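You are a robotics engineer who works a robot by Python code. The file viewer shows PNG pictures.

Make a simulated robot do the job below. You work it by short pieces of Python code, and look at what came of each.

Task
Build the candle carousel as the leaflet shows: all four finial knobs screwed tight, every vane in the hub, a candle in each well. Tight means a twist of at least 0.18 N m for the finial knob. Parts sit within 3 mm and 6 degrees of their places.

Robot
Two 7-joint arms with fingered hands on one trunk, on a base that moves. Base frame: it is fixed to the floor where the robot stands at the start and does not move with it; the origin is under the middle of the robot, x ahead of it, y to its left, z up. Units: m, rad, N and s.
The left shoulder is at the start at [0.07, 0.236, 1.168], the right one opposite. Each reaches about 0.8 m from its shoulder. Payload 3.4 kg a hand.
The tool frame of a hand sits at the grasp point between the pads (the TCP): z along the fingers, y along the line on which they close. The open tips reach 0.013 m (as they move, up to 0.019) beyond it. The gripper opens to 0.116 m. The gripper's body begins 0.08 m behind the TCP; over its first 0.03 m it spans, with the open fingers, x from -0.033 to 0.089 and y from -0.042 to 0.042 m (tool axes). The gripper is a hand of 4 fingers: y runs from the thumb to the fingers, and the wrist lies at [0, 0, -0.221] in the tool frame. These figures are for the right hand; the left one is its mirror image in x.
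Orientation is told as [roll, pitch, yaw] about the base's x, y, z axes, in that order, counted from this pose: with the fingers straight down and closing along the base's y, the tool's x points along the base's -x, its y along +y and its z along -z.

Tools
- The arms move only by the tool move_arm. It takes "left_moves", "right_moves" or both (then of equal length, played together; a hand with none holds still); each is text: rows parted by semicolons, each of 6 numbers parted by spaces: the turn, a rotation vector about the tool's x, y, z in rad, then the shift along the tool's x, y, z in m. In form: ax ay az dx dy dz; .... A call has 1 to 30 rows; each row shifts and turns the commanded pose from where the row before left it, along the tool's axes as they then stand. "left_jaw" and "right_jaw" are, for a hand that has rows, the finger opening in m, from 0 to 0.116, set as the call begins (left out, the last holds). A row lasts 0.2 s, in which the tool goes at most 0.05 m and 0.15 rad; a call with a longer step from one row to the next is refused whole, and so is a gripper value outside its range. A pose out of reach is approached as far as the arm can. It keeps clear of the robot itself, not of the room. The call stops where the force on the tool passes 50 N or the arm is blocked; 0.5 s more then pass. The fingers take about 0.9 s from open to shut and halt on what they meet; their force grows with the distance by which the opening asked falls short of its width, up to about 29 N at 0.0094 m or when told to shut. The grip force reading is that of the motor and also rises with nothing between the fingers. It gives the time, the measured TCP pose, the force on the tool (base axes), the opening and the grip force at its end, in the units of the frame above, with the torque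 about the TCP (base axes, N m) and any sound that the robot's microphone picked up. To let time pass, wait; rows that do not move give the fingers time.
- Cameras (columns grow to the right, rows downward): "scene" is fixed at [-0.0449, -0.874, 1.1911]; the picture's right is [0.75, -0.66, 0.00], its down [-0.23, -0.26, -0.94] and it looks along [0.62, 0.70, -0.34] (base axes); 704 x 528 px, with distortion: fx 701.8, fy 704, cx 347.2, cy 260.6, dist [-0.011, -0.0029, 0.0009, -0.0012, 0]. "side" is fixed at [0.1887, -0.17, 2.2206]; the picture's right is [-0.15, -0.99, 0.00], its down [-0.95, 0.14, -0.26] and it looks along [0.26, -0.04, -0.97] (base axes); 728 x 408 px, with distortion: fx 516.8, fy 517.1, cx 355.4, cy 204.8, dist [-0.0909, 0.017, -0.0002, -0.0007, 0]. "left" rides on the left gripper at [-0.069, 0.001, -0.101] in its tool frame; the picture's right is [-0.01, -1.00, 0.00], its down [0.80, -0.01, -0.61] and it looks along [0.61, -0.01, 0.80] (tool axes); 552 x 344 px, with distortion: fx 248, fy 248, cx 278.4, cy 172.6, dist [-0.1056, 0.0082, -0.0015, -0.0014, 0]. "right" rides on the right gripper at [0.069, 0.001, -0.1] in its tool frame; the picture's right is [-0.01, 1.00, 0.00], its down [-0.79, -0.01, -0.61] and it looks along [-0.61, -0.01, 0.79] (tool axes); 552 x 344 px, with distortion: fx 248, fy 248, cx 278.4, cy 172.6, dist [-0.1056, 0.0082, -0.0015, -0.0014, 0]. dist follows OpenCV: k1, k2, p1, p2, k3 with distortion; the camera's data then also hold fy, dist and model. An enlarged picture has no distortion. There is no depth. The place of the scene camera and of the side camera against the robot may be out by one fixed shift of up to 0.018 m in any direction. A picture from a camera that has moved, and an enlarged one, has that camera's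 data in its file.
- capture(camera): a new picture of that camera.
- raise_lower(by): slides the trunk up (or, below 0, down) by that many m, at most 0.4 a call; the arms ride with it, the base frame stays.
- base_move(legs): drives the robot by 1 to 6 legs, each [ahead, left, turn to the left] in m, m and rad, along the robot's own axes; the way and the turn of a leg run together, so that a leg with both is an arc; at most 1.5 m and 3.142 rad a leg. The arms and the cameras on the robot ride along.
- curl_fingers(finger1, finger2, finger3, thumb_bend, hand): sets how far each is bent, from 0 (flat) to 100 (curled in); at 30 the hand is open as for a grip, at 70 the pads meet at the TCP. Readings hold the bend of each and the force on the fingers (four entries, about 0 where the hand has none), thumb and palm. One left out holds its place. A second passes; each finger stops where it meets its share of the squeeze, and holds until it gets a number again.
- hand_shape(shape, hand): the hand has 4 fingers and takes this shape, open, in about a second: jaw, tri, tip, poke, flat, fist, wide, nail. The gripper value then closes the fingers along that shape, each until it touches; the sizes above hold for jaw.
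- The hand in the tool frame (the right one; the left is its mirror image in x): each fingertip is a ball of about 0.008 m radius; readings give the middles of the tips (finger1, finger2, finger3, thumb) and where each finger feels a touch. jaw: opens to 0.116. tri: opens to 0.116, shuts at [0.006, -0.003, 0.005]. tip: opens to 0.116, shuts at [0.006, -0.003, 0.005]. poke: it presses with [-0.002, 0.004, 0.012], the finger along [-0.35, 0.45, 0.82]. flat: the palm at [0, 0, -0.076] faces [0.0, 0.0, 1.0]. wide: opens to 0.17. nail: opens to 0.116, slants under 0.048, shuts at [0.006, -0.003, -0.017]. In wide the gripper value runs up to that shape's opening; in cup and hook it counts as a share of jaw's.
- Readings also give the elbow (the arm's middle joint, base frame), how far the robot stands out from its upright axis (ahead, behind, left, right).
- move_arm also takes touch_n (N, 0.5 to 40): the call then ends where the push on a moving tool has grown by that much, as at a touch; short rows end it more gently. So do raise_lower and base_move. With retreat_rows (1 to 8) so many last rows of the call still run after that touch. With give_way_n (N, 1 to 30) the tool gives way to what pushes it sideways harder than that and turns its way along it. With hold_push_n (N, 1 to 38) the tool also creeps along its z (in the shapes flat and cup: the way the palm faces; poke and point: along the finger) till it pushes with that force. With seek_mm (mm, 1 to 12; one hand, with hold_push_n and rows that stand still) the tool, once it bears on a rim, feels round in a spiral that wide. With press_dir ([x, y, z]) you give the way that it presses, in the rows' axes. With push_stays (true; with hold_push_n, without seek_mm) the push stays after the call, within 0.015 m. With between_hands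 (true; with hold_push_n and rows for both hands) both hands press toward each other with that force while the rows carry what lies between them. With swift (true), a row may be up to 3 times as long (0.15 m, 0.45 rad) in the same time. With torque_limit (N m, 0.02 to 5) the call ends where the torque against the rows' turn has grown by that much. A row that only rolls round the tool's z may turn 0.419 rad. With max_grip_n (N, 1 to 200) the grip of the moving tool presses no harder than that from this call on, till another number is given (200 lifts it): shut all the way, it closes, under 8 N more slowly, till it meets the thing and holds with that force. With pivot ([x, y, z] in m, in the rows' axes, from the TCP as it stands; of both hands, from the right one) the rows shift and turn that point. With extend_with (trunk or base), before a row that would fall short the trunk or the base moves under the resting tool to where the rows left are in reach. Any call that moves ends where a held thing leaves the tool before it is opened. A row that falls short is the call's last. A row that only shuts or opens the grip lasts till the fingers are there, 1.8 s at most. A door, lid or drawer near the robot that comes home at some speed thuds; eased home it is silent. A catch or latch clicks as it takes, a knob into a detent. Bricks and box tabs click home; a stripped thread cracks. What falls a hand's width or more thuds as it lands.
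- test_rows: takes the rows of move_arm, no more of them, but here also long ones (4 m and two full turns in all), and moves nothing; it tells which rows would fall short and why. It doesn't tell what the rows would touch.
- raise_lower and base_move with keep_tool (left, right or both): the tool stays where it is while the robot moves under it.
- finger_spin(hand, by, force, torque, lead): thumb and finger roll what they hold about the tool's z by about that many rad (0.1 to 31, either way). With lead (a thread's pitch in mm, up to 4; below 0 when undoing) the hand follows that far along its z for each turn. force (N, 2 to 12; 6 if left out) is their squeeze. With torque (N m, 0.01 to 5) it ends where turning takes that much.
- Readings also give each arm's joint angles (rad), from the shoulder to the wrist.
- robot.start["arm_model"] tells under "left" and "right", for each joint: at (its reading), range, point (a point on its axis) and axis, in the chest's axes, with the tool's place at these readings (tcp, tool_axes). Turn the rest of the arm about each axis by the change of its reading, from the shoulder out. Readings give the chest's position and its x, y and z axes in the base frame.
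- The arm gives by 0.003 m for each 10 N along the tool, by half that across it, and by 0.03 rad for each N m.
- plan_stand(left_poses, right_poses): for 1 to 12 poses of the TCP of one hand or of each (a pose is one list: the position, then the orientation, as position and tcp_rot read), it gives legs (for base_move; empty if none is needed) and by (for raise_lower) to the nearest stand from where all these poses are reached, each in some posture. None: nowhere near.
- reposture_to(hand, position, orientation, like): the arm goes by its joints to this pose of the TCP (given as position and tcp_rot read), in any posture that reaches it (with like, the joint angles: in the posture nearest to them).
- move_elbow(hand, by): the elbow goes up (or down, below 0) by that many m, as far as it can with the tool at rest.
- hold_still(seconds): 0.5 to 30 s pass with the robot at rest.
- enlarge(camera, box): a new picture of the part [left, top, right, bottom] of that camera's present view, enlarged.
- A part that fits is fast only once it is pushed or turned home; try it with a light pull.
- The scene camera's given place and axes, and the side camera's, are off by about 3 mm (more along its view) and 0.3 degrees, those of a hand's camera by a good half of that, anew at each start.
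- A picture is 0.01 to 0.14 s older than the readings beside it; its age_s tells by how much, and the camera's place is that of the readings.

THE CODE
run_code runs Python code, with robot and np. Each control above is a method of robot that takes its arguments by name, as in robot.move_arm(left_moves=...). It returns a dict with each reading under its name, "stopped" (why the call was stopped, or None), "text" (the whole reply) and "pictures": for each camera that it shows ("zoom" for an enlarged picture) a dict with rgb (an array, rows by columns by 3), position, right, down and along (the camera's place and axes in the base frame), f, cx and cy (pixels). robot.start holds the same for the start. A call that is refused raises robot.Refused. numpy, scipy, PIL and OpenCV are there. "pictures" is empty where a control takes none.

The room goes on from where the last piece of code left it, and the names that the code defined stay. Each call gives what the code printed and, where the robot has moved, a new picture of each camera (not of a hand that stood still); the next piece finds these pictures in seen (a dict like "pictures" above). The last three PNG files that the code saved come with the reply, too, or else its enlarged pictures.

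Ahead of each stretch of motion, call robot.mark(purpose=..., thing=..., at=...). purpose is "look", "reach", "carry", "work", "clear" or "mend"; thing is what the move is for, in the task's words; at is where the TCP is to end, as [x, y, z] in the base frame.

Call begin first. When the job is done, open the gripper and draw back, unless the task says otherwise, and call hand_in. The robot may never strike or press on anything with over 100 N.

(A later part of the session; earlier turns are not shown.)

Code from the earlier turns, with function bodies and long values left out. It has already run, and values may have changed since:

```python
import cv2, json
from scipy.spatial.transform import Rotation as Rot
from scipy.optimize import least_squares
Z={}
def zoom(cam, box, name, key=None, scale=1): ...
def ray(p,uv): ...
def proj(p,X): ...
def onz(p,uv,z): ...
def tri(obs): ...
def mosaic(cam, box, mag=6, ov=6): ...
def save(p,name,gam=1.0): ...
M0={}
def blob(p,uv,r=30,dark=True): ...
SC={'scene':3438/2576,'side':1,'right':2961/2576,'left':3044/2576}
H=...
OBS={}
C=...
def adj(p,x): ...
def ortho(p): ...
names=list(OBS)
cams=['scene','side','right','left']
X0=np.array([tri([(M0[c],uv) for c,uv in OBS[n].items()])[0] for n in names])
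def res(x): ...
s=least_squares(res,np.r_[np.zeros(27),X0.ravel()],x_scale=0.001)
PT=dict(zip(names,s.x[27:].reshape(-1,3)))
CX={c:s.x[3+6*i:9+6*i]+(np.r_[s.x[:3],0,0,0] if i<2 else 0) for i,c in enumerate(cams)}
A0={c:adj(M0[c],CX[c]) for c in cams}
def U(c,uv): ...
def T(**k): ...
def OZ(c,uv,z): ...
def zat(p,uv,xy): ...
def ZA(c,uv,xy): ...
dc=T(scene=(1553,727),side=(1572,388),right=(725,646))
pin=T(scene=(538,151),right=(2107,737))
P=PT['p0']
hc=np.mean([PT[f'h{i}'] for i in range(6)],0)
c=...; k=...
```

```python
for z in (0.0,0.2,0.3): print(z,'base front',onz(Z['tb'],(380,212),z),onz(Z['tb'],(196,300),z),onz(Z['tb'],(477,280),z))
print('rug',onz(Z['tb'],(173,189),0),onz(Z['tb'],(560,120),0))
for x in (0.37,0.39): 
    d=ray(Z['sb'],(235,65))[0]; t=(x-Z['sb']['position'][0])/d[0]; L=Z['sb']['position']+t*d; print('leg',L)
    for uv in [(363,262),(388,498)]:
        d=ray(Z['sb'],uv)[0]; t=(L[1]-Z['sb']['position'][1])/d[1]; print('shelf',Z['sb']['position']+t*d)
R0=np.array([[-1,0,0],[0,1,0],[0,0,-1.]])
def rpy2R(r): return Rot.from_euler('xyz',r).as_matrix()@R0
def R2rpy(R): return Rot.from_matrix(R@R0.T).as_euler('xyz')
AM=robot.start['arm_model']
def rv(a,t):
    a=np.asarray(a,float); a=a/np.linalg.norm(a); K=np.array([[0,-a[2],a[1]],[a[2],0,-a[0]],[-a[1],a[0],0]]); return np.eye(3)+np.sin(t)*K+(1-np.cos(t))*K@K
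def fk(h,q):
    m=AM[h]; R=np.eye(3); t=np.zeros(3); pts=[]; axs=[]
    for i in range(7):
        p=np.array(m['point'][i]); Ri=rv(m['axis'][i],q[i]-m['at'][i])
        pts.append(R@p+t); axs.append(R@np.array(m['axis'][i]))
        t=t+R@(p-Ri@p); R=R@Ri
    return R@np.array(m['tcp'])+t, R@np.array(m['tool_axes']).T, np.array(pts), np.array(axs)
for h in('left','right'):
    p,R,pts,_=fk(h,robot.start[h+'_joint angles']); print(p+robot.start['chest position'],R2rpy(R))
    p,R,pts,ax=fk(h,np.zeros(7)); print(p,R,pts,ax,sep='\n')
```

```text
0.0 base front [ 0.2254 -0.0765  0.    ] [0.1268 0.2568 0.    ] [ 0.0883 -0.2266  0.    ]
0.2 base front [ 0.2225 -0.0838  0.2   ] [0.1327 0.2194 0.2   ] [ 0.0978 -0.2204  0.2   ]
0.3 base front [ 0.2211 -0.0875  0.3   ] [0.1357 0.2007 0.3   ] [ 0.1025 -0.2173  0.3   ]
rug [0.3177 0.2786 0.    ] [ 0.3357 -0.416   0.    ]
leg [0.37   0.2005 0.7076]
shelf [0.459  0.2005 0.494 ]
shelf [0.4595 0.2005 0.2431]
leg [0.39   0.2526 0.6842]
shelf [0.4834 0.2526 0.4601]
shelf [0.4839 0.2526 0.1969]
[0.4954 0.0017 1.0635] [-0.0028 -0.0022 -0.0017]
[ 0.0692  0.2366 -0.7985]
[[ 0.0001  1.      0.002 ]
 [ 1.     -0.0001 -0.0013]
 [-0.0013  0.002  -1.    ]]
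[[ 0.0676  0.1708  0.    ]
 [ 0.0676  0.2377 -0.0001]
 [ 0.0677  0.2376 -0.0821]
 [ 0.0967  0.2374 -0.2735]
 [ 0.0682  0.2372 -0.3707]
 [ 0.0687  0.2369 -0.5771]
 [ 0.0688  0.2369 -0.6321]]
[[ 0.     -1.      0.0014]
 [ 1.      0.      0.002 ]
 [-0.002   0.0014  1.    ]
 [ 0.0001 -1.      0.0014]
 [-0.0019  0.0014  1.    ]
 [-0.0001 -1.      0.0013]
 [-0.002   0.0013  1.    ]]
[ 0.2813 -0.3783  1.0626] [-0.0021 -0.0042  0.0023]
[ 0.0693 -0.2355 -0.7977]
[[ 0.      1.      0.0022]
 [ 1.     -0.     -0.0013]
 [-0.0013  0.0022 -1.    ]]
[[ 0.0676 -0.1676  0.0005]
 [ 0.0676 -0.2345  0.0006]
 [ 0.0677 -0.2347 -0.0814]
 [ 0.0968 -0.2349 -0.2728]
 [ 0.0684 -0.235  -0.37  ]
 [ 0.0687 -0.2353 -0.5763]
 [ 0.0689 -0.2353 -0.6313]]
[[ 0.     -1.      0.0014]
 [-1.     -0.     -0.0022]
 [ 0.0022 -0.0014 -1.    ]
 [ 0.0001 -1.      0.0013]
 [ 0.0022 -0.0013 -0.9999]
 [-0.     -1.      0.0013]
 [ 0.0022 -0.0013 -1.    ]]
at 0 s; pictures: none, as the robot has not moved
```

```python
def ik(h,p,R,q0,n=60):
    lo,hi=np.array(AM[h]['range']).T; q=np.array(q0,float)
    for it in range(n):
        P,Q,pts,ax=fk(h,q)
        e=np.r_[p-P,0.25*Rot.from_matrix(R@Q.T).as_rotvec()]
        if np.linalg.norm(e)<2e-4: break
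        J=np.vstack([np.cross(ax,P-pts).T,0.25*ax.T])
        free=np.ones(7,bool)
        for _ in range(3):
            Jf=J*free; dq=Jf.T@np.linalg.solve(Jf@Jf.T+1e-4*np.eye(6),e)
            bad=((q<=lo+0.051)&(dq<0))|((q>=hi-0.051)&(dq>0))
            if not bad.any(): break
            free&=~bad
        dq*=min(1,0.3/np.abs(dq).max()); q=np.clip(q+dq,lo+0.05,hi-0.05)
    return q,np.linalg.norm(e)
def Rz(a): return rv([0,0,1],a)
def down(yaw): return Rz(np.radians(yaw))@R0
def tochest(st,p,R,zc=1.169):
    A=Rz(st[2]); return A.T@(np.array(p)-[st[0],st[1],zc]),A.T@R
poses={'tt+':([.63,-.489,.823],down(90)),'tt-':([.63,-.489,.823],down(-90)),'p0':([.386,-.56,.915],down(0)),'p3':([.536,-.561,.915],down(0)),
'bC':([.598,.178,.915],down(22.5)),'bChi':([.598,.178,.98],down(22.5)),'bD':([.644,.067,.915],down(22.5)),'bA':([.488,.133,.915],down(22.5)),'ctr':([.566,.1,.835],down(90)),'top':([.566,.1,1.07],down(22.5)),
'v1':([.39,-.155,.815],down(90)),'k2':([.426,-.282,.803],down(0)),'k0':([.383,-.34,.803],down(0)),'cD':([.655,-.224,.80],down(0))}
q0=robot.start['right_joint angles']; qf=[1.658,0.155,1.319,1.264,1.567,1.848,0.452]
seeds=[q0,[1.5,0.6,-1.3,1.3,-1.57,1.7,1.0],qf]
for st in [(0.11,0.05,0),(0.10,0.05,0.15),(0.08,0.06,0.25),(0.08,0.08,0.25),(0.06,0.08,0.35)]:
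    print(st)
    for n,(p,R) in poses.items():
        pc,Rc=tochest(st,p,R); q,e=ik('right',pc,Rc,seeds[0],150)
        w=pc-0.221*Rc[:,2]; print('  ',n,round(np.linalg.norm(w-[.0676,-.2345,0]),3),round(e,4),np.round(q,2))
```

```text
(0.11, 0.05, 0)
   tt+ 0.559 0.0002 [ 0.95  0.86 -0.7   0.73 -2.1   1.52 -0.29]
   tt- 0.559 0.0002 [ 0.89  0.8  -0.49  0.73 -2.27  1.57  2.82]
   p0 0.431 0.0 [ 0.8   1.99 -1.2   1.67 -1.3   1.2   1.26]
   p3 0.521 0.0 [ 0.69  1.28 -0.49  1.11 -1.87  1.67  1.26]
   bC 0.556 0.2013 [-1.1   2.52  1.06  1.98 -1.24  0.78  2.34]
   bChi 0.556 0.1881 [-1.1   2.52  1.19  1.93 -1.18  0.9   2.32]
   bD 0.531 0.1387 [-1.1   2.52  1.01  1.89 -1.32  0.89  2.3 ]
   bA 0.445 0.1408 [-1.1   2.52  1.1   2.22 -1.4   0.89  2.66]
   ctr 0.495 0.0001 [ 1.06  0.04 -1.28  1.3  -2.13  1.66  1.16]
   top 0.497 0.114 [-1.1   2.52  1.41  1.93 -1.2   1.26  2.45]
   v1 0.252 0.0 [ 0.37  1.13 -0.92  2.44 -2.21  1.59  1.15]
   k2 0.304 0.0 [ 0.29  1.52 -0.81  2.24 -1.95  1.2   2.34]
   k0 0.296 0.0 [ 0.45  1.81 -1.12  2.27 -1.85  0.94  2.19]
   cD 0.501 0.0 [ 0.81  0.58 -0.77  1.25 -2.25  1.64  1.96]
(0.1, 0.05, 0.15)
   tt+ 0.547 0.0 [ 0.79  1.14 -0.76  0.87 -1.85  1.44 -0.23]
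   tt- 0.547 0.0001 [ 0.67  1.07 -0.48  0.87 -2.02  1.51  2.88]
   p0 0.431 0.0 [ 0.96  2.17 -1.44  1.67 -1.25  1.17  1.18]
   p3 0.514 0.0001 [ 0.67  1.64 -0.86  1.16 -1.44  1.42  1.25]
   bC 0.529 0.1535 [-1.1   2.52  1.03  1.96 -1.34  0.87  2.53]
   bChi 0.529 0.1399 [-1.1   2.52  1.17  1.91 -1.28  1.01  2.51]
   bD 0.504 0.0912 [-1.1   2.52  0.95  1.79 -1.27  0.97  2.32]
   bA 0.419 0.1003 [-1.1   2.52  1.07  2.16 -1.39  0.96  2.74]
   ctr 0.468 0.0001 [ 0.99  0.24 -1.17  1.46 -2.16  1.71  1.21]
   top 0.47 0.0698 [-1.1   2.52  1.39  1.83 -1.19  1.39  2.5 ]
   v1 0.231 0.0132 [ 0.33  1.35 -0.91  2.46 -2.12  1.41  1.22]
   k2 0.289 0.0 [ 0.41  1.79 -1.08  2.3  -1.88  0.95  2.39]
   k0 0.287 0.0 [ 0.57  2.   -1.38  2.31 -1.83  0.77  2.18]
   cD 0.48 0.0 [ 0.64  0.79 -0.62  1.39 -2.19  1.63  2.  ]
(0.08, 0.06, 0.25)
   tt+ 0.559 0.0 [ 0.82  1.23 -0.89  0.74 -1.69  1.37 -0.31]
   tt- 0.559 0.0 [ 0.69  1.19 -0.62  0.74 -1.85  1.43  2.82]
   p0 0.45 0.0 [ 1.04  2.22 -1.54  1.57 -1.24  1.18  1.11]
   p3 0.529 0.0 [ 0.76  1.71 -1.05  1.04 -1.34  1.38  1.16]
   bC 0.514 0.1177 [-1.1   2.52  0.99  1.86 -1.3   0.92  2.51]
   bChi 0.514 0.1041 [-1.1   2.52  1.13  1.81 -1.26  1.09  2.5 ]
   bD 0.492 0.0581 [-1.1   2.52  0.89  1.67 -1.22  1.03  2.28]
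   bA 0.403 0.0657 [-1.1   2.52  1.03  2.09 -1.37  1.02  2.75]
   ctr 0.455 0.0 [ 0.93  0.38 -1.08  1.54 -2.18  1.73  1.2 ]
   top 0.457 0.0353 [-1.1   2.52  1.36  1.72 -1.19  1.5   2.49]
   v1 0.229 0.0148 [ 0.38  1.57 -1.    2.46 -2.04  1.21  1.23]
   k2 0.296 0.0 [ 0.5   1.91 -1.24  2.27 -1.81  0.84  2.33]
   k0 0.299 0.0 [ 0.66  2.09 -1.53  2.26 -1.75  0.71  2.08]
   cD 0.481 0.0001 [ 0.56  0.92 -0.55  1.39 -2.12  1.58  1.99]
(0.08, 0.08, 0.25)
   tt+ 0.571 0.0001 [ 0.91  1.17 -0.9   0.55 -1.74  1.39 -0.44]
   tt- 0.571 0.0 [ 0.82  1.13 -0.64  0.55 -1.91  1.43  2.69]
   p0 0.468 0.0 [ 1.06  2.18 -1.55  1.46 -1.22  1.21  1.04]
   p3 0.545 0.0001 [ 0.78  1.64 -1.02  0.9  -1.38  1.42  1.08]
   bC 0.502 0.1035 [-1.1   2.52  0.98  1.85 -1.3   0.95  2.49]
   bChi 0.502 0.0898 [-1.1   2.52  1.13  1.79 -1.25  1.12  2.48]
   bD 0.484 0.0459 [-1.1   2.52  0.87  1.65 -1.21  1.05  2.24]
   bA 0.389 0.051 [-1.1   2.52  1.02  2.08 -1.36  1.04  2.74]
   ctr 0.444 0.0002 [ 0.89  0.44 -1.04  1.6  -2.18  1.75  1.18]
   top 0.447 0.0213 [-1.1   2.52  1.36  1.7  -1.19  1.54  2.47]
   v1 0.23 0.0138 [ 0.4   1.67 -1.05  2.46 -2.01  1.11  1.17]
   k2 0.306 0.0 [ 0.54  1.94 -1.29  2.23 -1.76  0.81  2.24]
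   k0 0.312 0.0 [ 0.7   2.11 -1.57  2.21 -1.69  0.71  1.98]
   cD 0.484 0.0 [ 0.55  0.96 -0.54  1.36 -2.09  1.56  1.95]
(0.06, 0.08, 0.35)
   tt+ 0.579 0.0002 [ 1.    1.17 -1.09  0.3  -1.58  1.35 -0.57]
   tt- 0.579 0.0002 [ 0.92  1.15 -0.81  0.31 -1.79  1.38  2.57]
   p0 0.48 0.0 [ 1.14  2.24 -1.64  1.39 -1.22  1.23  1.  ]
   p3 0.555 0.0 [ 0.86  1.69 -1.21  0.78 -1.26  1.39  1.  ]
   bC 0.493 0.0746 [-1.1   2.52  0.93  1.75 -1.26  1.    2.47]
   bChi 0.493 0.0608 [-1.1   2.52  1.09  1.69 -1.22  1.19  2.46]
   bD 0.478 0.02 [-1.1   2.52  0.8   1.53 -1.14  1.09  2.19]
   bA 0.38 0.0228 [-1.1   2.52  0.97  2.01 -1.34  1.09  2.75]
   ctr 0.437 0.0 [ 0.83  0.56 -0.95  1.63 -2.17  1.75  1.17]
   top 0.439 0.0001 [-0.97  2.52  1.16  1.62 -1.09  1.52  2.41]
   v1 0.232 0.0126 [ 0.44  1.82 -1.15  2.46 -1.97  0.97  1.17]
   k2 0.312 0.0 [ 0.62  2.03 -1.43  2.21 -1.71  0.75  2.19]
   k0 0.321 0.0 [ 0.78  2.18 -1.7   2.17 -1.63  0.68  1.91]
   cD 0.487 0.0 [ 0.49  1.11 -0.56  1.35 -1.96  1.47  1.95]
at 0 s; pictures: none, as the robot has not moved
```

```python
from scipy.spatial.transform import Slerp
def ikpath(h,st,q,p0,Ra,p1,Rb,n=12,zc=1.169):
    sl=Slerp([0,1],Rot.from_matrix([Ra,Rb])); em=0
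    for s in np.linspace(0,1,n)[1:]:
        pc,Rc=tochest(st,np.array(p0)*(1-s)+np.array(p1)*s,sl(s).as_matrix(),zc); q,e=ik(h,pc,Rc,q); em=max(em,e)
    return q,e,em
st=(0.10,0.05,0.15)
qm=np.array([1.2,0.5,-1.2,1.4,-1.9,1.7,1.2])
for n,(p,R) in poses.items():
    if n[0]in'bct' and n not in('tt+','tt-'):
        q,e=ik('right',*tochest(st,p,R),qm,100); print(n,round(e,4),np.round(q,2))
def tilt(yaw,t):  # fingers lean toward tool +x of the down pose by t degrees
    return down(yaw)@rv([0,1,0],np.radians(t))
RL=tilt(123,30); print(RL)
pL=np.array([0.42,0.335,1.04])
print(ikpath('left',st,robot.start['left_joint angles'],[.593,.125,1.06],down(8.6),pL,RL))
```

```text
bC 0.0001 [ 1.26 -0.07 -1.19  1.04 -2.04  1.74  2.34]
bChi 0.0002 [ 1.38 -0.08 -1.14  1.04 -1.97  1.84  2.35]
bD 0.0002 [ 1.23  0.25 -1.15  1.24 -2.    1.76  2.2 ]
bA 0.0 [ 1.1   0.18 -1.2   1.73 -2.01  1.88  2.71]
ctr 0.0 [ 1.11  0.28 -1.34  1.46 -2.02  1.61  1.27]
top 0.0 [ 1.56  0.24 -1.18  1.45 -1.63  1.96  2.53]
cD 0.0 [ 0.9   0.94 -1.06  1.39 -1.94  1.45  2.1 ]
[[ 0.4717 -0.8387  0.2723]
 [-0.7263 -0.5446 -0.4193]
 [ 0.5     0.     -0.866 ]]
(array([ 1.244 ,  1.6682, -1.0126,  2.3703, -1.1623,  1.2345,  1.1283]), np.float64(8.470767592602365e-06), np.float64(1.541704669762932e-05))
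at 0 s; pictures: none, as the robot has not moved
```

```python
S=dict(robot.start); LOG=[]
def upd(r,show=True,h='right'):
    global S
    S=r; LOG.append({k:v for k,v in r.items() if k!='pictures'})
    if show: rep(h)
    return r
def rep(h='right'):
    print('t',S['clock'],'stop:',S['stopped'],'| p',S[h+'_position'],'rpy',np.round(np.degrees(S[h+'_tcp_rot']),1),'F',S[h+'_wrist_force'],'M',S[h+'_moment'],'w',S[h+'_grip_width'],'g',S[h+'_grasp_force'])
    known=('clock','left_','right_','trunk','robot x','stands','chest')
    ex=[l for l in S['text'].split('\n') if not l.startswith(known)]
    if ex: print('   >>',' / '.join(ex))
def pose(h='right'): return np.array(S[h+'_position'],float),rpy2R(S[h+'_tcp_rot'])
def lerp(a,b,s):
    return (a[0]*(1-s)+b[0]*s, a[1]@Rot.from_rotvec(s*Rot.from_matrix(a[1].T@b[1]).as_rotvec()).as_matrix())
def gap(a,b): return np.linalg.norm(a[0]-b[0]),np.linalg.norm(Rot.from_matrix(a[1].T@b[1]).as_rotvec())
def path(start,wps,v=0.04,w=0.14,blend=0.04,ease=2.0,vend=None):
    W=[start]+[(np.array(x[0],float),x[1]) for x in wps]
    dense=[W[0]]; cur=W[0]
    for i in range(1,len(W)):
        if i<len(W)-1 and blend>0:
            b=wps[i-1][2] if len(wps[i-1])>2 else blend
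            l0=max(gap(W[i-1],W[i])[0],1e-6); l1=max(gap(W[i],W[i+1])[0],1e-6)
            a=lerp(W[i],W[i-1],min(.5,b/l0)); c=lerp(W[i],W[i+1],min(.5,b/l1))
            dense+=[lerp(cur,a,s) for s in np.linspace(0,1,25)[1:]]
            dense+=[lerp(lerp(a,W[i],s),lerp(W[i],c,s),s) for s in np.linspace(0,1,17)[1:]]; cur=c
        else:
            dense+=[lerp(cur,W[i],s) for s in np.linspace(0,1,25)[1:]]; cur=W[i]
    g=np.array([gap(a,b) for a,b in zip(dense[:-1],dense[1:])])
    c=np.r_[0,np.cumsum(np.maximum(g[:,0]/v,g[:,1]/w)+1e-9)]; L=c[-1]
    n=max(1,int(np.ceil(L)))
    while True:
        i=np.arange(n)+1.; sp=np.minimum(1,np.minimum(i,n+1-i)/(ease+1))
        if sp.sum()>=L: break
        n+=1
    out=[]
    for s in np.cumsum(sp)/sp.sum()*L:
        j=min(np.searchsorted(c,s-1e-12),len(c)-1); j=max(j,1)
        out.append(lerp(dense[j-1],dense[j],min(1,(s-c[j-1])/(c[j]-c[j-1]))))
    return out
def torows(start,ps):
    rows=[]; a=start
    for b in ps:
        rows.append(np.r_[Rot.from_matrix(a[1].T@b[1]).as_rotvec(),a[1].T@(b[0]-a[0])]); a=b
    return rows
def txt(rows): return '; '.join(' '.join(f'{x:.5f}' for x in r) for r in rows)
def plan(wps,h='right',start=None,**k):
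    st=start or pose(h); return torows(st,path(st,wps,**k))
def test(rows,h='right'):
    r=robot.test_rows(**{h+'_moves':txt(rows[:30])}); print(len(rows),'rows:',r['text'][:600])
def run(rows,h='right',jaw=None,show=True,**k):
    for i in range(0,len(rows),30):
        a={h+'_moves':txt(rows[i:i+30])}
        if jaw is not None and i==0: a[h+'_jaw']=float(jaw)
        r=upd(robot.move_arm(**a,**k),show,h)
        if r['stopped']: break
    return r
def mark(p,t,at): robot.mark(purpose=p,thing=t,at=[round(float(x),4) for x in at])
mark('reach','turntable',[0.63,-0.489,0.823])
r=upd(robot.base_move(legs=[[0.1035,0.0424,0.15]])); print(r['text'])
rows=plan([(pL,RL)],'left'); test(rows,'left')
```

```text
t 2.2 stop: None | p [0.4364, -0.2854, 1.0594] rpy [0.1 0.2 8.7] F [0.6, -0.5, 0.0] M [-0.03, -0.01, -0.01] w 0.1158 g 0.0
clock: 2.2
left_position: [0.5917, 0.1229, 1.0594]
left_tcp_rot: [0.002, 0.002, 0.148]
left_wrist_force: [-0.6, 0.0, 0.1]
left_moment: [-0.02, -0.01, 0.02]
left_grip_width: 0.1161
left_grasp_force: 0.0
left_shape: jaw
left_bend: [30.0, 30.0, 30.0, 30.0]
left_finger forces: [0.0, 0.1, 0.0, 0.0, 0.0, 0.0]
left_fingertips: [[-0.0193, 0.0657, 0.005], [0.0186, 0.0657, 0.0056], [0.0194, -0.0659, 0.0051], [-0.0196, -0.0668, 0.0054]]
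left_joint angles: [1.658, 0.154, -1.321, 1.26, -1.567, 1.848, -0.454]
left_elbow: [0.3983, 0.3495, 1.2001]
right_position: [0.4364, -0.2854, 1.0594]
right_tcp_rot: [0.001, 0.004, 0.151]
right_wrist_force: [0.6, -0.5, 0.0]
right_moment: [-0.03, -0.01, -0.01]
right_grip_width: 0.1158
right_grasp_force: 0.0
right_shape: jaw
right_bend: [30.0, 30.0, 30.0, 30.0]
right_finger forces: [0.0, 0.1, 0.0, 0.0, 0.0, 0.0]
right_fingertips: [[0.0193, 0.0665, 0.0049], [-0.0196, 0.0664, 0.0059], [-0.0187, -0.0657, 0.0049], [0.0189, -0.0663, 0.0045]]
right_joint angles: [0.778, 2.147, -0.529, 2.339, -1.058, 1.52, 1.965]
right_elbow: [0.1597, -0.4202, 1.2832]
trunk travel left (down, up): [-0.675, 0.265]
robot x, y, heading: [0.1032, 0.0474, 0.148]
stands out: [0.595, 0.263, 0.319, 0.549]
chest position: [0.1014, 0.0478, 1.168]
chest axes: [[0.989, 0.1479, -0.0024], [-0.1479, 0.989, 0.0013], [0.0026, -0.001, 1.0]]
17 rows: every row is in reach
left fingertips at the last pose, as now bent (base frame): [[0.356, 0.311, 1.027], [0.374, 0.283, 1.046], [0.484, 0.355, 1.046], [0.466, 0.383, 1.027]]
at 2 s; pictures: scene, right, left, side
```

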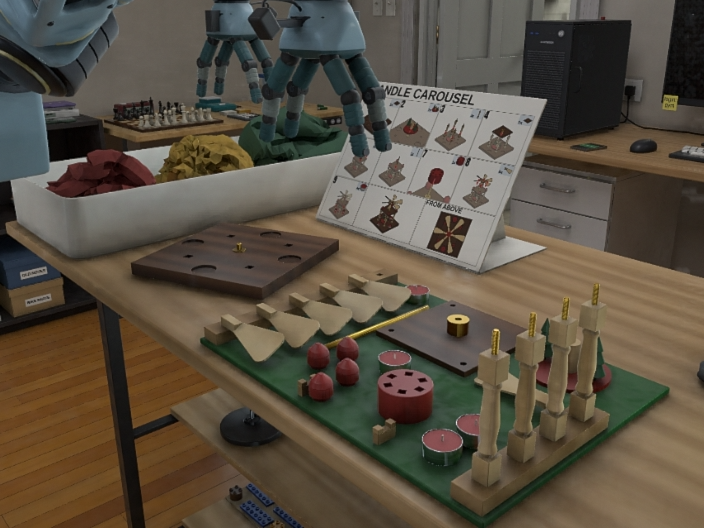

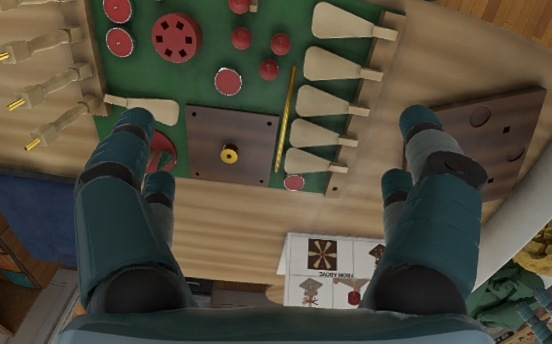

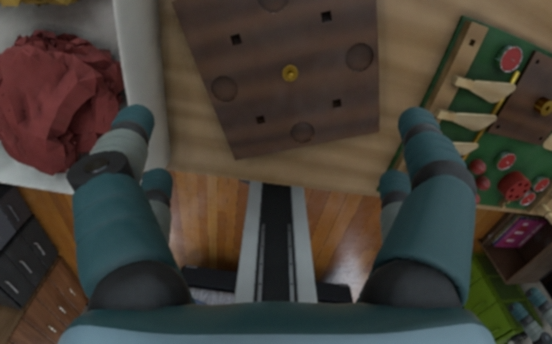

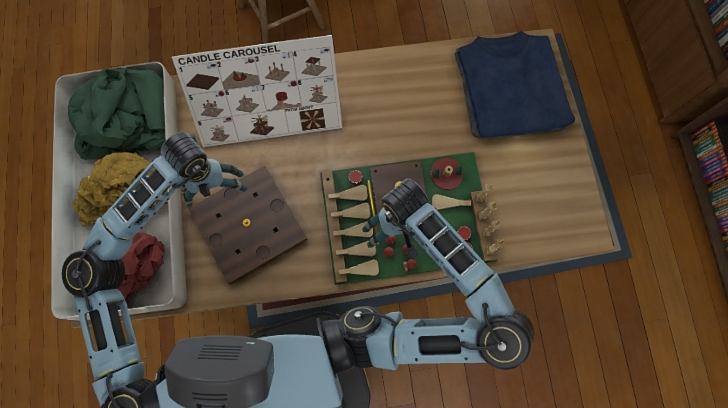

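```python
M1={}
M1['right']=ortho(mosaic('right',[0,0,410,200]))
M1['left']=ortho(mosaic('left',[170,0,385,165],mag=5))
M1['side']=ortho(mosaic('side',[178,162,312,288]))
S1=dict(S)
for k,v in M1.items(): print(k,v['rgb'].shape); save(v,f'm1_{k}.png',0.8)
```

```text
right (1589, 3065, 3)
left (896, 1207, 3)
side (764, 820, 3)
at 2 s; pictures: m1_left.png, m1_side.png
```

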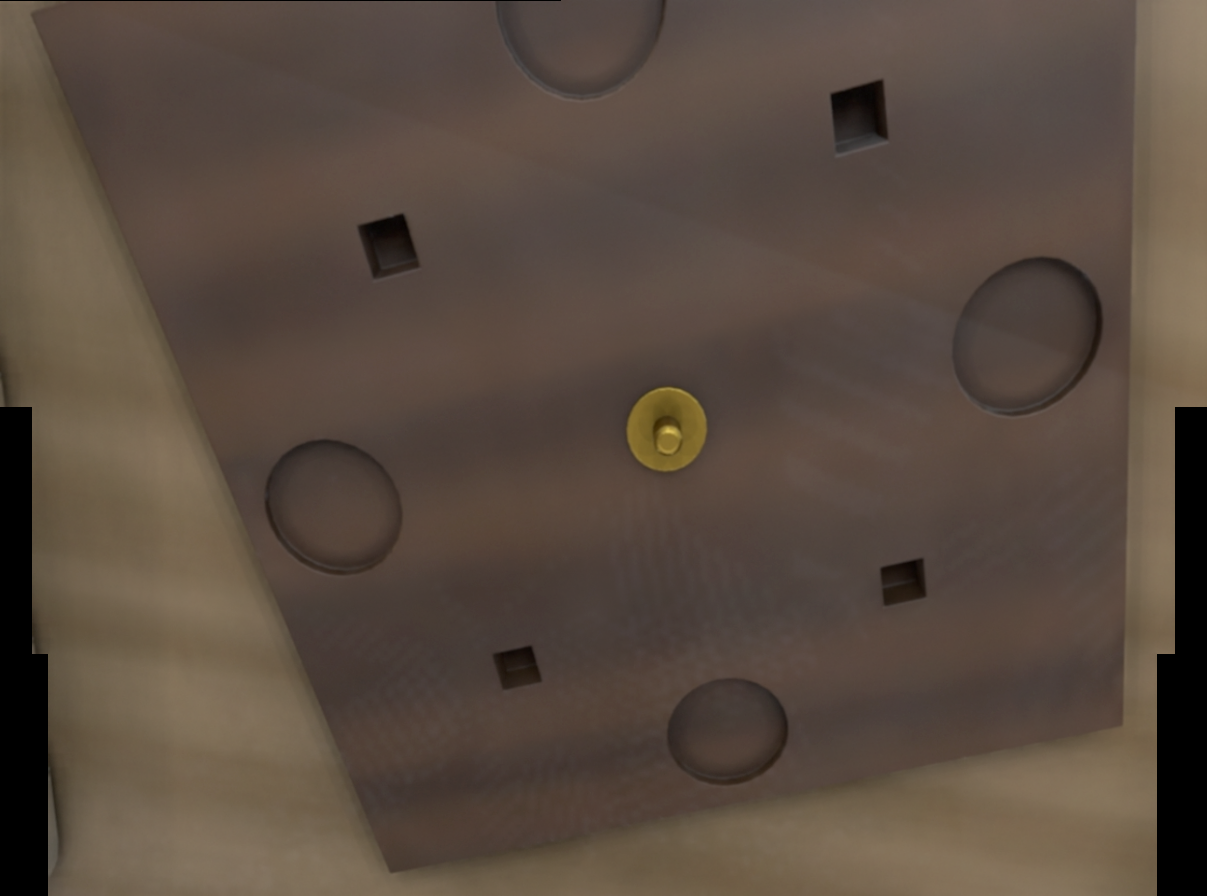

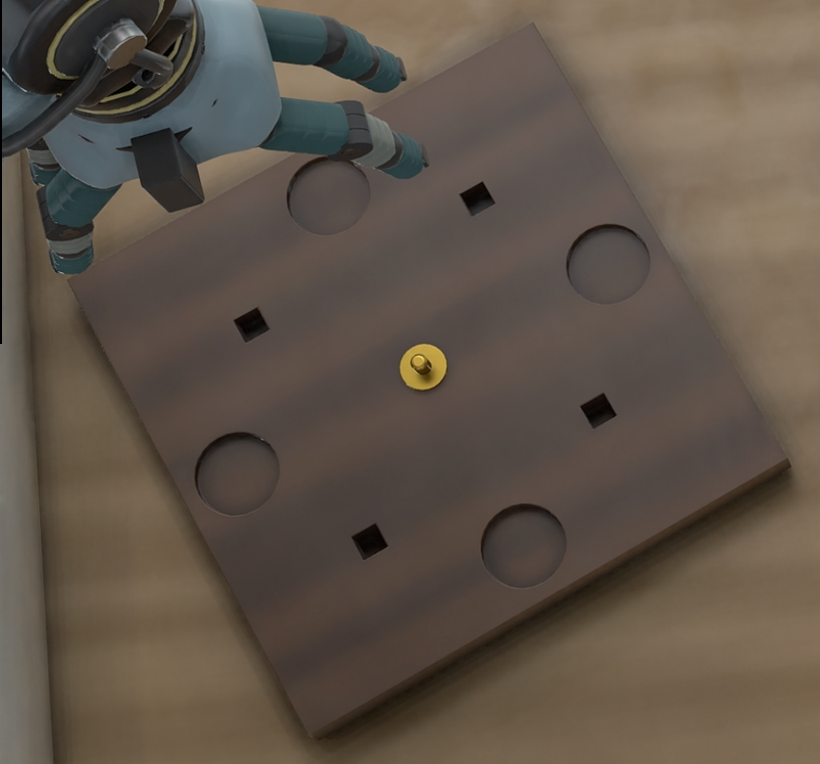

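View /workdir/runs/start0/m1_right.png

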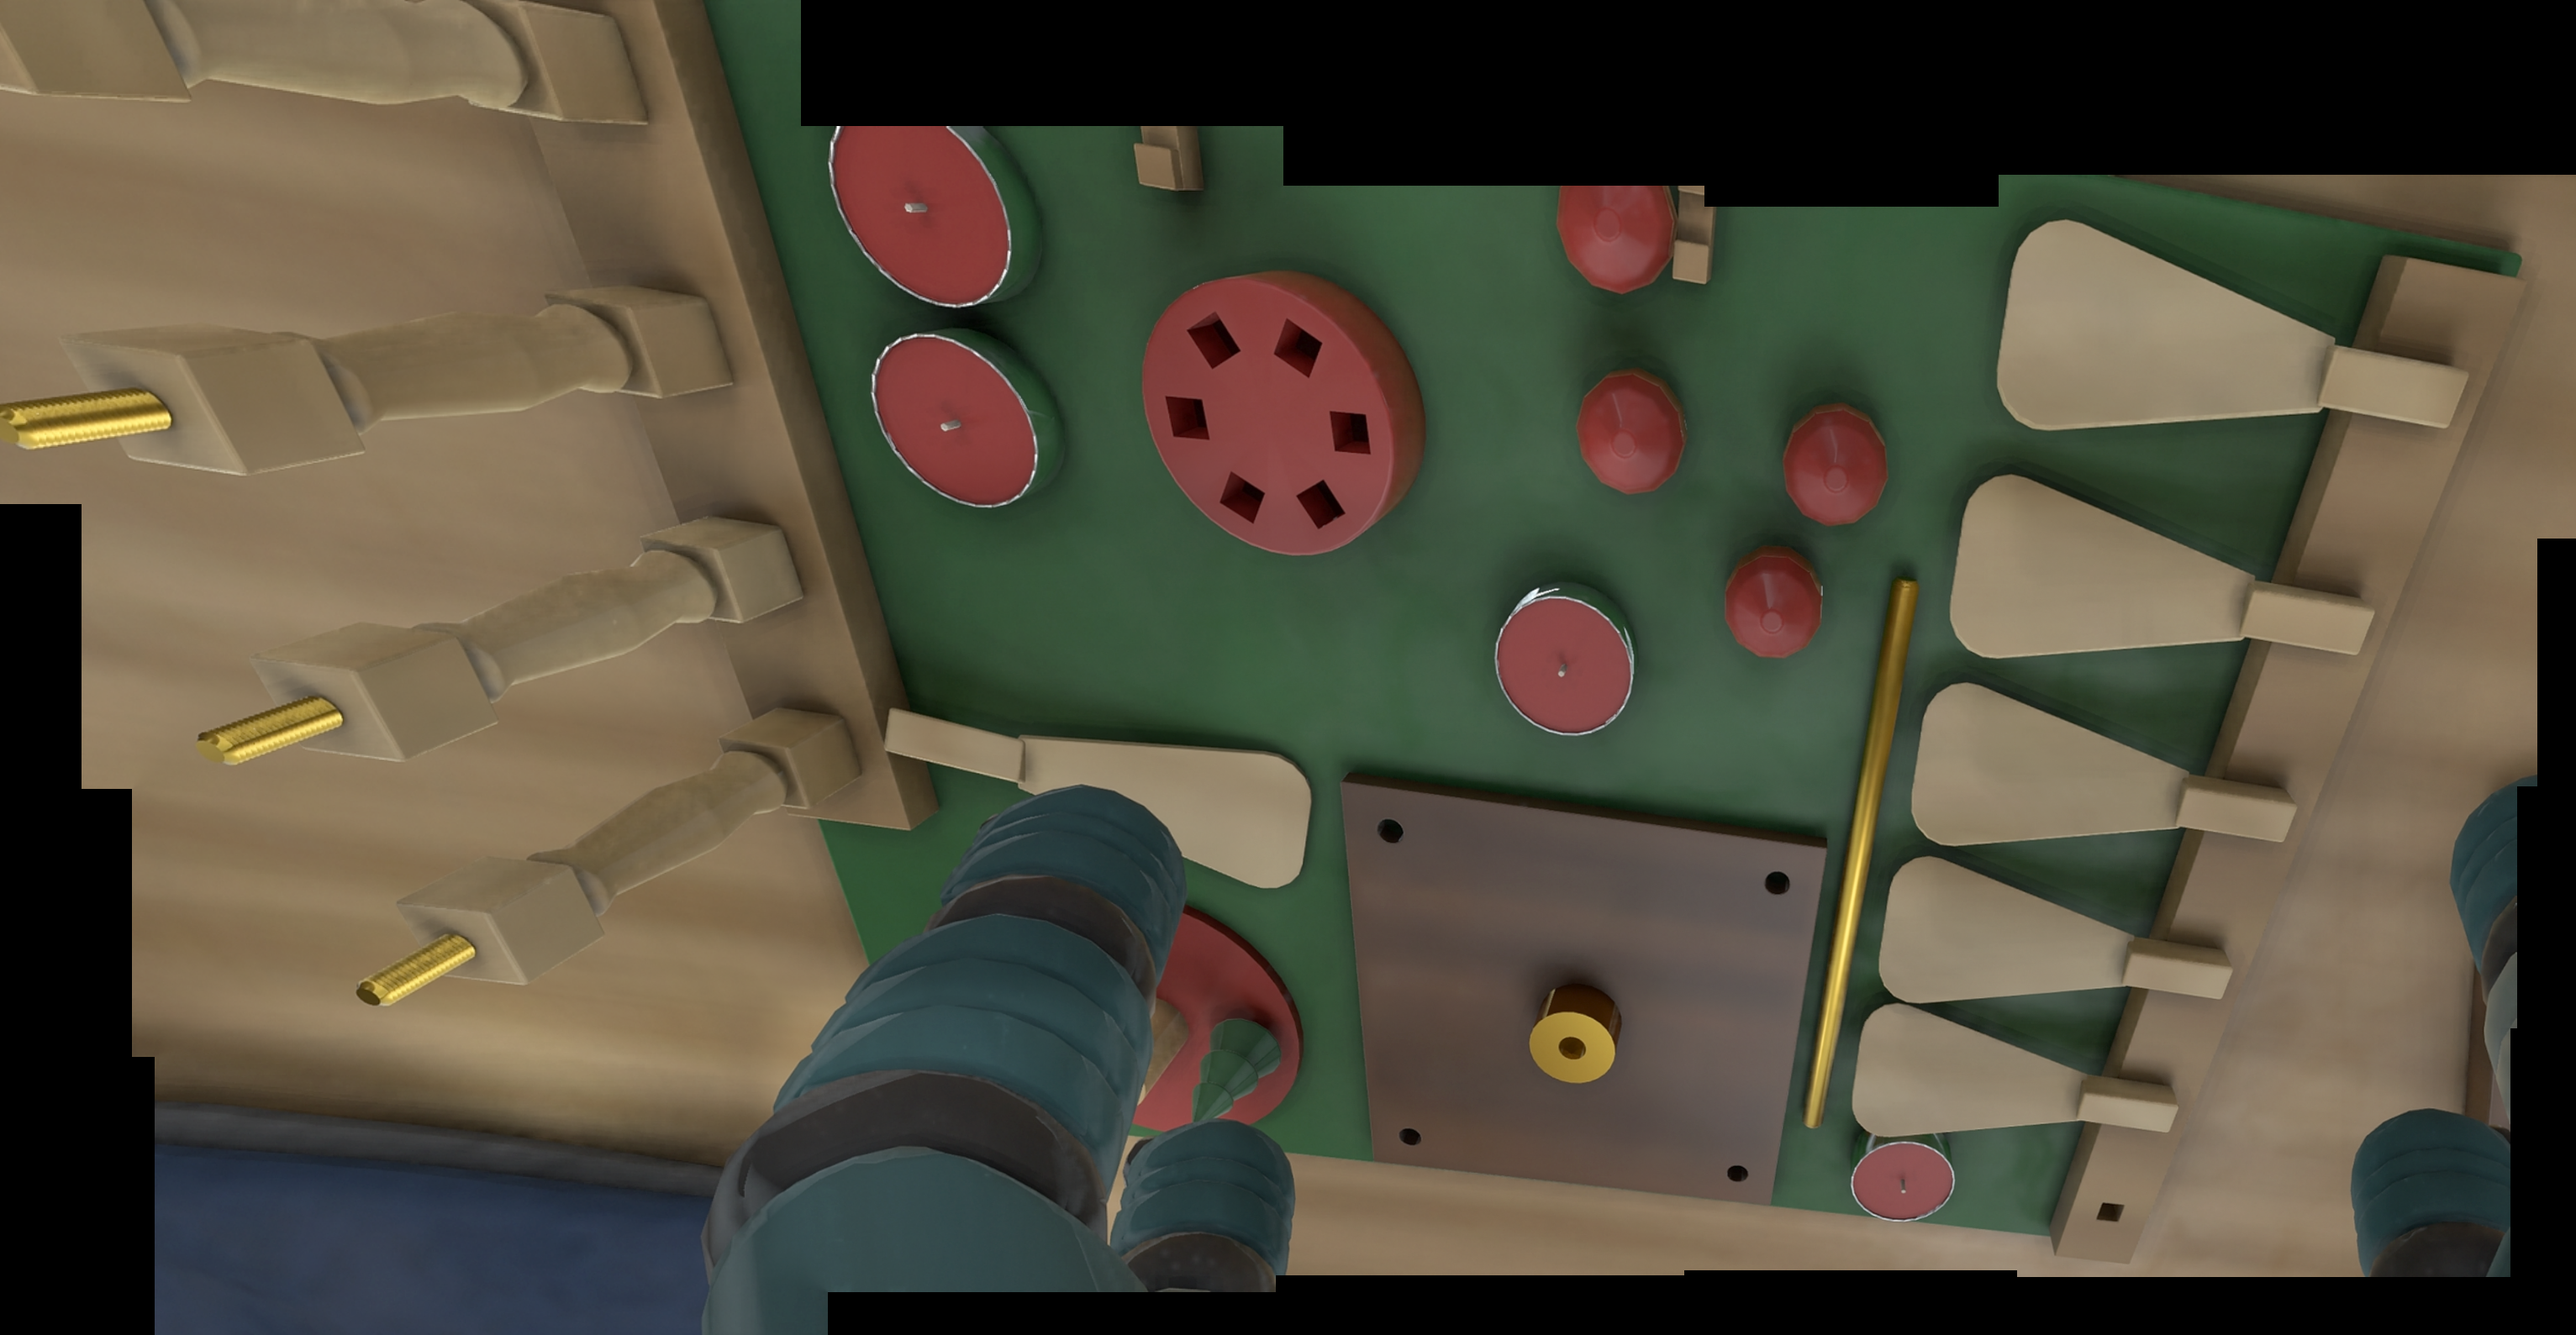

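```python
VIEW={c+'0':(c,M0[c]) for c in cams}; VIEW.update({c+'1':(c,M1[c]) for c in M1})
OB=[(c+'0',n,uv,0.7 if n in H else 1.5) for n in OBS for c,uv in OBS[n].items()]
def addobs(v,d,sc=1,r=30,refine=True,sig=0.7):
    for n,uv in d.items():
        g=(np.array(uv)+.5)*sc-.5
        if refine:
            b=blob(VIEW[v][1],g,r=r)
            if np.linalg.norm(b-g)>3: print('diff',v,n,b-g); b=g
        else: b=g
        OB.append((v,n,b,sig))
sR1=3065/2576
addobs('right1',dict(dA=(1777,883),dB=(1390,831),dC=(1737,1173),dD=(1410,1137),bush=(1572,1048),rk=(2110,1212),h0=(1242,497),h1=(1320,504),h2=(1350,433),h3=(1298,350),h4=(1213,339),h5=(1187,417)),sR1,r=42)
addobs('right1',dict(k0=(1607,225),k1=(1624,444),k2=(1835,479),k3=(1771,622),p2=(210,751),p3=(368,995)),sR1,refine=False,sig=2)
addobs('right0',dict(k0=(961,303),k1=(971,429),k2=(1139,428),k3=(1087,522)),SC['right'],refine=False,sig=1.5)
addobs('scene0',dict(k0=(905,732),k1=(1025,669),k2=(894,599),k3=(1026,573)),SC['scene'],refine=False,sig=1.5)
addobs('scene0',dict(bD=(759,159)),SC['scene'],r=40)
addobs('side1',dict(bA=(369,541),bB=(598,410),bC=(251,324),bD=(477,198)),r=24)
addobs('left1',dict(bA=(517,667.5),bB=(903,581.5),bC=(389.5,246),bD=(859.5,118)),refine=False,sig=1)
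addobs('left1',dict(c1=(391,872),c2=(1122,725),c4=(32,12),pin=(668,439)),refine=False,sig=1.5)
addobs('side1',dict(pin=(420,362)),refine=False,sig=1.5); addobs('scene0',dict(pin=(538,151)),SC['scene'],refine=False,sig=1.5); addobs('right0',dict(pin=(2107,737)),SC['right'],refine=False,sig=2)
def adjc(p,x):  # correction in the camera's own axes
    A=np.stack([p['right'],p['down'],p['along']],1); return adj(p,np.r_[A@x[:3],A@x[3:]])
def BA(sp=0.0004,sr=0.001):
    global PT,CX,MNT,AV
    names=sorted({o[1] for o in OB}); hv=[v for v in VIEW if VIEW[v][0] in('left','right')]
    X0=np.array([tri([(VIEW[v][1],uv) for v,m,uv,_ in OB if m==n])[0] for n in names])
    def camsof(x):
        cs={}
        for v,(c,p) in VIEW.items():
            i=cams.index(c); y=x[3+6*i:9+6*i].copy()
            if i<2: y[:3]+=x[:3]; cs[v]=adj(p,y)
            else:
                j=hv.index(v); cs[v]=adj(adjc(p,y),x[27+6*j:33+6*j])
        return cs
    n0=27+6*len(hv)
    G={v:[o for o in OB if o[0]==v] for v in VIEW}
    G={v:([names.index(o[1]) for o in g],np.array([o[2] for o in g]),np.array([o[3] for o in g])[:,None]) for v,g in G.items() if g}
    def res(x):
        cs=camsof(x); X=x[n0:].reshape(-1,3); r=[x[:3]/0.01]
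        for i in range(4): y=x[3+6*i:9+6*i]; r+=[y[:3]/(0.003 if i<2 else 0.0015),y[3:]/np.radians(0.3 if i<2 else 0.17)]
        y=x[27:n0].reshape(-1,6); r+=[y[:,:3].ravel()/sp,y[:,3:].ravel()/sr]
        for v,(ix,uv,sg) in G.items(): r.append(((proj(cs[v],X[ix])-uv)/sg).ravel())
        return np.concatenate(r)
    s=least_squares(res,np.r_[np.zeros(n0),X0.ravel()],x_scale=0.001)
    x=s.x; PT.update(zip(names,x[n0:].reshape(-1,3))); AV=camsof(x)
    for i,c in enumerate(cams[:2]): CX[c]=x[3+6*i:9+6*i]+np.r_[x[:3],0,0,0]
    MNT={c:x[3+6*i:9+6*i] for i,c in enumerate(cams) if i>=2}
    print('cost',s.cost,'n',len(s.fun)-len(x),'\nCX',CX['scene'],CX['side'],'\nMNT',MNT)
    for j,v in enumerate(hv): print(v,x[27+6*j:33+6*j])
    for v,n,uv,sg in OB:
        e=proj(AV[v],PT[n])[0]-uv
        if np.abs(e).max()/sg>2.5: print('res',v,n,e)
def fix(cam,p):
    p=ortho(p); return adj(p,CX[cam]) if cam in('scene','side') else adjc(p,MNT[cam])
BA()
for n in ['bA','bB','bC','bD','pin','dA','dB','dC','dD','bush','tt','p0','p1','p2','p3','k0','k1','k2','k3','rk']: print(n,PT[n])
A0={c:AV[c+'0'] for c in cams}
```

```text
cost 36.670520038379706 n 138 
CX [ 0.0052  0.0093 -0.0028  0.0042  0.0024 -0.0006] [0.0051 0.0135 0.0012 0.0013 0.0002 0.0001] 
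MNT {'right': array([ 0.0001, -0.0006, -0.0001,  0.0011, -0.0013,  0.0017]), 'left': array([-0.0005, -0.    , -0.0003, -0.0011,  0.0034,  0.0019])}
right0 [ 0.0004  0.0001 -0.0001 -0.0004  0.0002 -0.0004]
left0 [-0.      0.     -0.0004 -0.0002 -0.0001 -0.0003]
right1 [-0.0005 -0.0001  0.0001  0.0004 -0.      0.0001]
left1 [ 0.     -0.      0.0004 -0.0003  0.0002  0.0004]
res side0 c1 [-4.6474  0.6631]
res side0 c2 [-1.5125 -4.2063]
bA [0.4881 0.1344 0.7997]
bB [0.5341 0.0228 0.7998]
bC [0.5995 0.1802 0.7996]
bD [0.6454 0.0687 0.7999]
pin [0.5669 0.1016 0.8124]
dA [ 0.5467 -0.2834  0.7943]
dB [ 0.5459 -0.4041  0.7943]
dC [ 0.6672 -0.2844  0.7943]
dD [ 0.6661 -0.4049  0.7947]
bush [ 0.6064 -0.3442  0.8126]
tt [ 0.6302 -0.4899  0.8274]
p0 [ 0.3858 -0.561   0.9445]
p1 [ 0.4361 -0.5616  0.9445]
p2 [ 0.4862 -0.5621  0.9441]
p3 [ 0.5364 -0.5626  0.944 ]
k0 [ 0.3828 -0.34    0.8159]
k1 [ 0.4258 -0.3345  0.8155]
k2 [ 0.4261 -0.2824  0.8154]
k3 [ 0.4619 -0.2943  0.8156]
rk [ 0.6601 -0.1436  0.8022]
at 2 s; pictures: none, as the robot has not moved
```

```python
r=upd(robot.hand_shape(shape='tip',hand='right')); print(r['right_fingertips'],r['right_bend'])
z=zoom('scene',[230,0,430,170],'z1.png')
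```

```text
t 3.1 stop: None | p [0.4359, -0.2855, 1.0596] rpy [0.1 0.1 8.7] F [-0.8, 0.7, -0.7] M [-0.01, 0.02, -0.02] w 0.1158 g 0.1
[[0.0193, 0.0665, 0.0049], [-0.0196, 0.0664, 0.0059], [-0.0187, -0.0657, 0.0049], [0.0189, -0.0663, 0.0045]] [30.0, 30.0, 30.0, 30.0]
at 3 s; pictures: scene, side, z1.png
```

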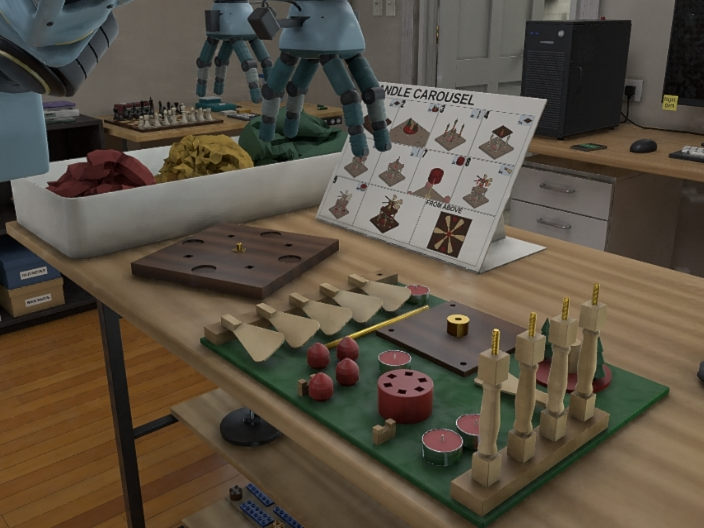

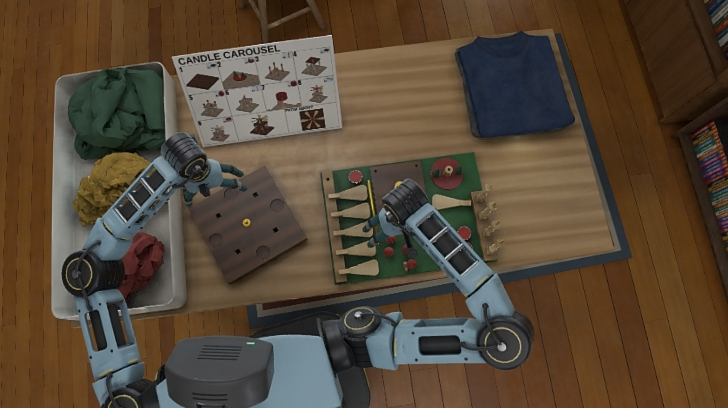

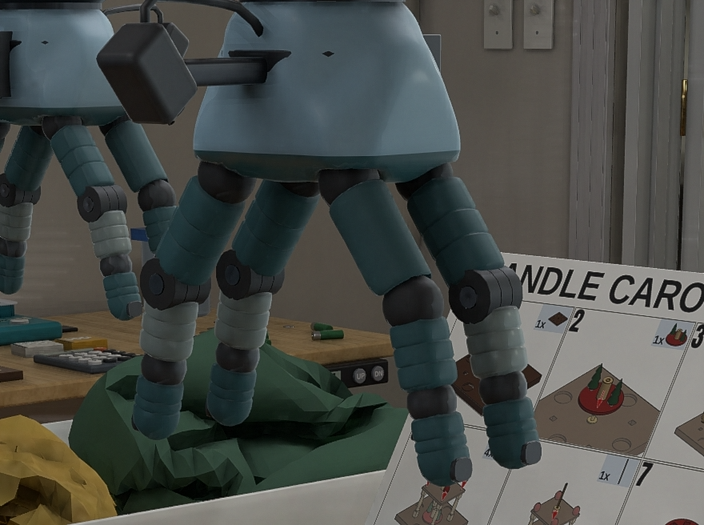

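```python
def run2(rl,rr,**k):
    n=max(len(rl),len(rr)); rl=rl+[np.zeros(6)]*(n-len(rl)); rr=rr+[np.zeros(6)]*(n-len(rr))
    return upd(robot.move_arm(left_moves=txt(rl),right_moves=txt(rr),**k))
def tips(h='right'):
    p,R=pose(h); t=np.array(S[h+'_fingertips']); print('tips tool',t.tolist(),'forces',S[h+'_finger forces']); return p+t@R.T
rl=plan([(pL,RL)],'left')
rr=plan([([0.63,-0.482,0.99],down(90)),([0.63,-0.482,0.885],down(90))],blend=0.07); test(rr)
mark('reach','turntable',[0.63,-0.482,0.885])
r=run2(rl,rr,right_jaw=0.04); print(tips()); rep('left'); print(S['right_joint angles'])
```

```text
15 rows: every row is in reach
right fingertips at the last pose, as now bent (base frame): [[0.562, -0.5, 0.881], [0.562, -0.462, 0.881], [0.694, -0.462, 0.881], [0.694, -0.5, 0.881]]
t 7.6 stop: None | p [0.6281, -0.4805, 0.8852] rpy [ 0.1 -0.1 89.9] F [-0.1, 0.5, -0.7] M [-0.02, 0.02, 0.01] w 0.0389 g 0.0
   >> left joints allow a turn about the tool's z of: [4.014, -1.745] / right joints allow a turn about the tool's z of: [3.491, -2.793]
tips tool [[0.0179, 0.0284, 0.0048], [-0.0186, 0.0284, 0.0047], [-0.0188, -0.0283, 0.0053], [0.0192, -0.0283, 0.0048]] forces [0.0, 0.0, 0.0, 0.0, 0.0, 0.0]
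[[ 0.5997 -0.4983  0.8804]
 [ 0.5997 -0.4618  0.8806]
 [ 0.6564 -0.4617  0.8799]
 [ 0.6564 -0.4997  0.8803]]
t 7.6 stop: None | p [0.4195, 0.3351, 1.0395] rpy [ -0.1  30.1 123. ] F [-0.6, -0.1, 0.0] M [0.02, 0.01, -0.03] w 0.1161 g 0.1
   >> left joints allow a turn about the tool's z of: [4.014, -1.745] / right joints allow a turn about the tool's z of: [3.491, -2.793]
[0.693, 1.192, -0.476, 1.065, -1.946, 1.641, -0.159]
at 8 s; pictures: scene, right, left, side
```

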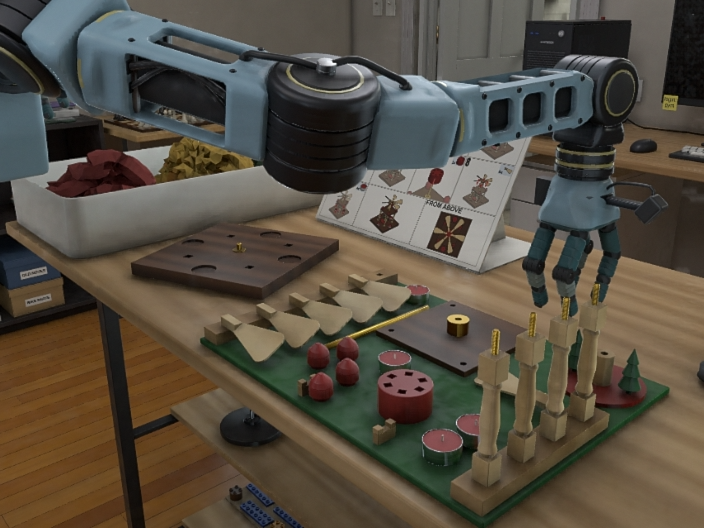

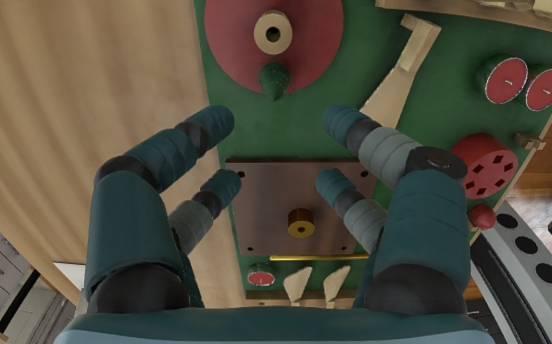

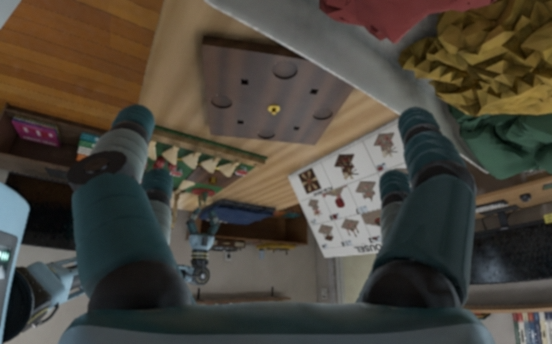

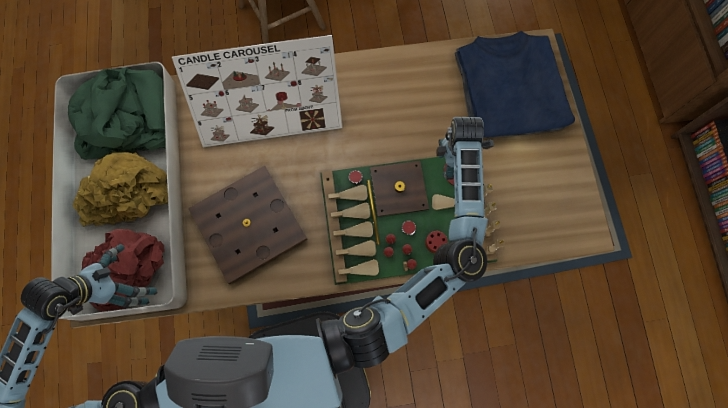

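```python
print(S['text'])
M2={}
M2['right']=ortho(mosaic('right',[195,0,552,300]))
S2=dict(S)
save(M2['right'],'m2_right.png',0.8); print(M2['right']['rgb'].shape)
```

```text
clock: 7.6
left_position: [0.4195, 0.3351, 1.0395]
left_tcp_rot: [-0.001, 0.525, 2.147]
left_wrist_force: [-0.6, -0.1, 0.0]
left_moment: [0.02, 0.01, -0.03]
left_grip_width: 0.1161
left_grasp_force: 0.1
left_shape: jaw
left_bend: [30.0, 30.0, 30.0, 30.0]
left_finger forces: [0.0, 0.0, 0.0, 0.0, 0.0, 0.0]
left_fingertips: [[-0.0193, 0.0657, 0.005], [0.0186, 0.0657, 0.0056], [0.0194, -0.0659, 0.0051], [-0.0196, -0.0668, 0.0054]]
left_joint angles: [1.475, 1.684, -1.223, 2.379, -1.157, 1.257, 1.122]
left_elbow: [0.0869, 0.5663, 1.1779]
right_position: [0.6281, -0.4805, 0.8852]
right_tcp_rot: [0.002, -0.001, 1.569]
right_wrist_force: [-0.1, 0.5, -0.7]
right_moment: [-0.02, 0.02, 0.01]
right_grip_width: 0.0389
right_grasp_force: 0.0
right_shape: tip
right_bend: [56.0, 56.0, 56.0, 57.0]
right_finger forces: [0.0, 0.0, 0.0, 0.0, 0.0, 0.0]
right_fingertips: [[0.0179, 0.0284, 0.0048], [-0.0186, 0.0284, 0.0047], [-0.0188, -0.0283, 0.0053], [0.0192, -0.0283, 0.0048]]
right_joint angles: [0.693, 1.192, -0.476, 1.065, -1.946, 1.641, -0.159]
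right_elbow: [0.3302, -0.4086, 1.0986]
left joints allow a turn about the tool's z of: [4.014, -1.745]
right joints allow a turn about the tool's z of: [3.491, -2.793]
trunk travel left (down, up): [-0.675, 0.265]
robot x, y, heading: [0.1032, 0.0474, 0.148]
stands out: [0.511, 0.263, 0.577, 0.699]
chest position: [0.1011, 0.0499, 1.1669]
chest axes: [[0.989, 0.148, -0.0016], [-0.148, 0.989, 0.0005], [0.0017, -0.0003, 1.0]]
(2367, 2732, 3)
at 8 s; pictures: none, as the robot has not moved
```

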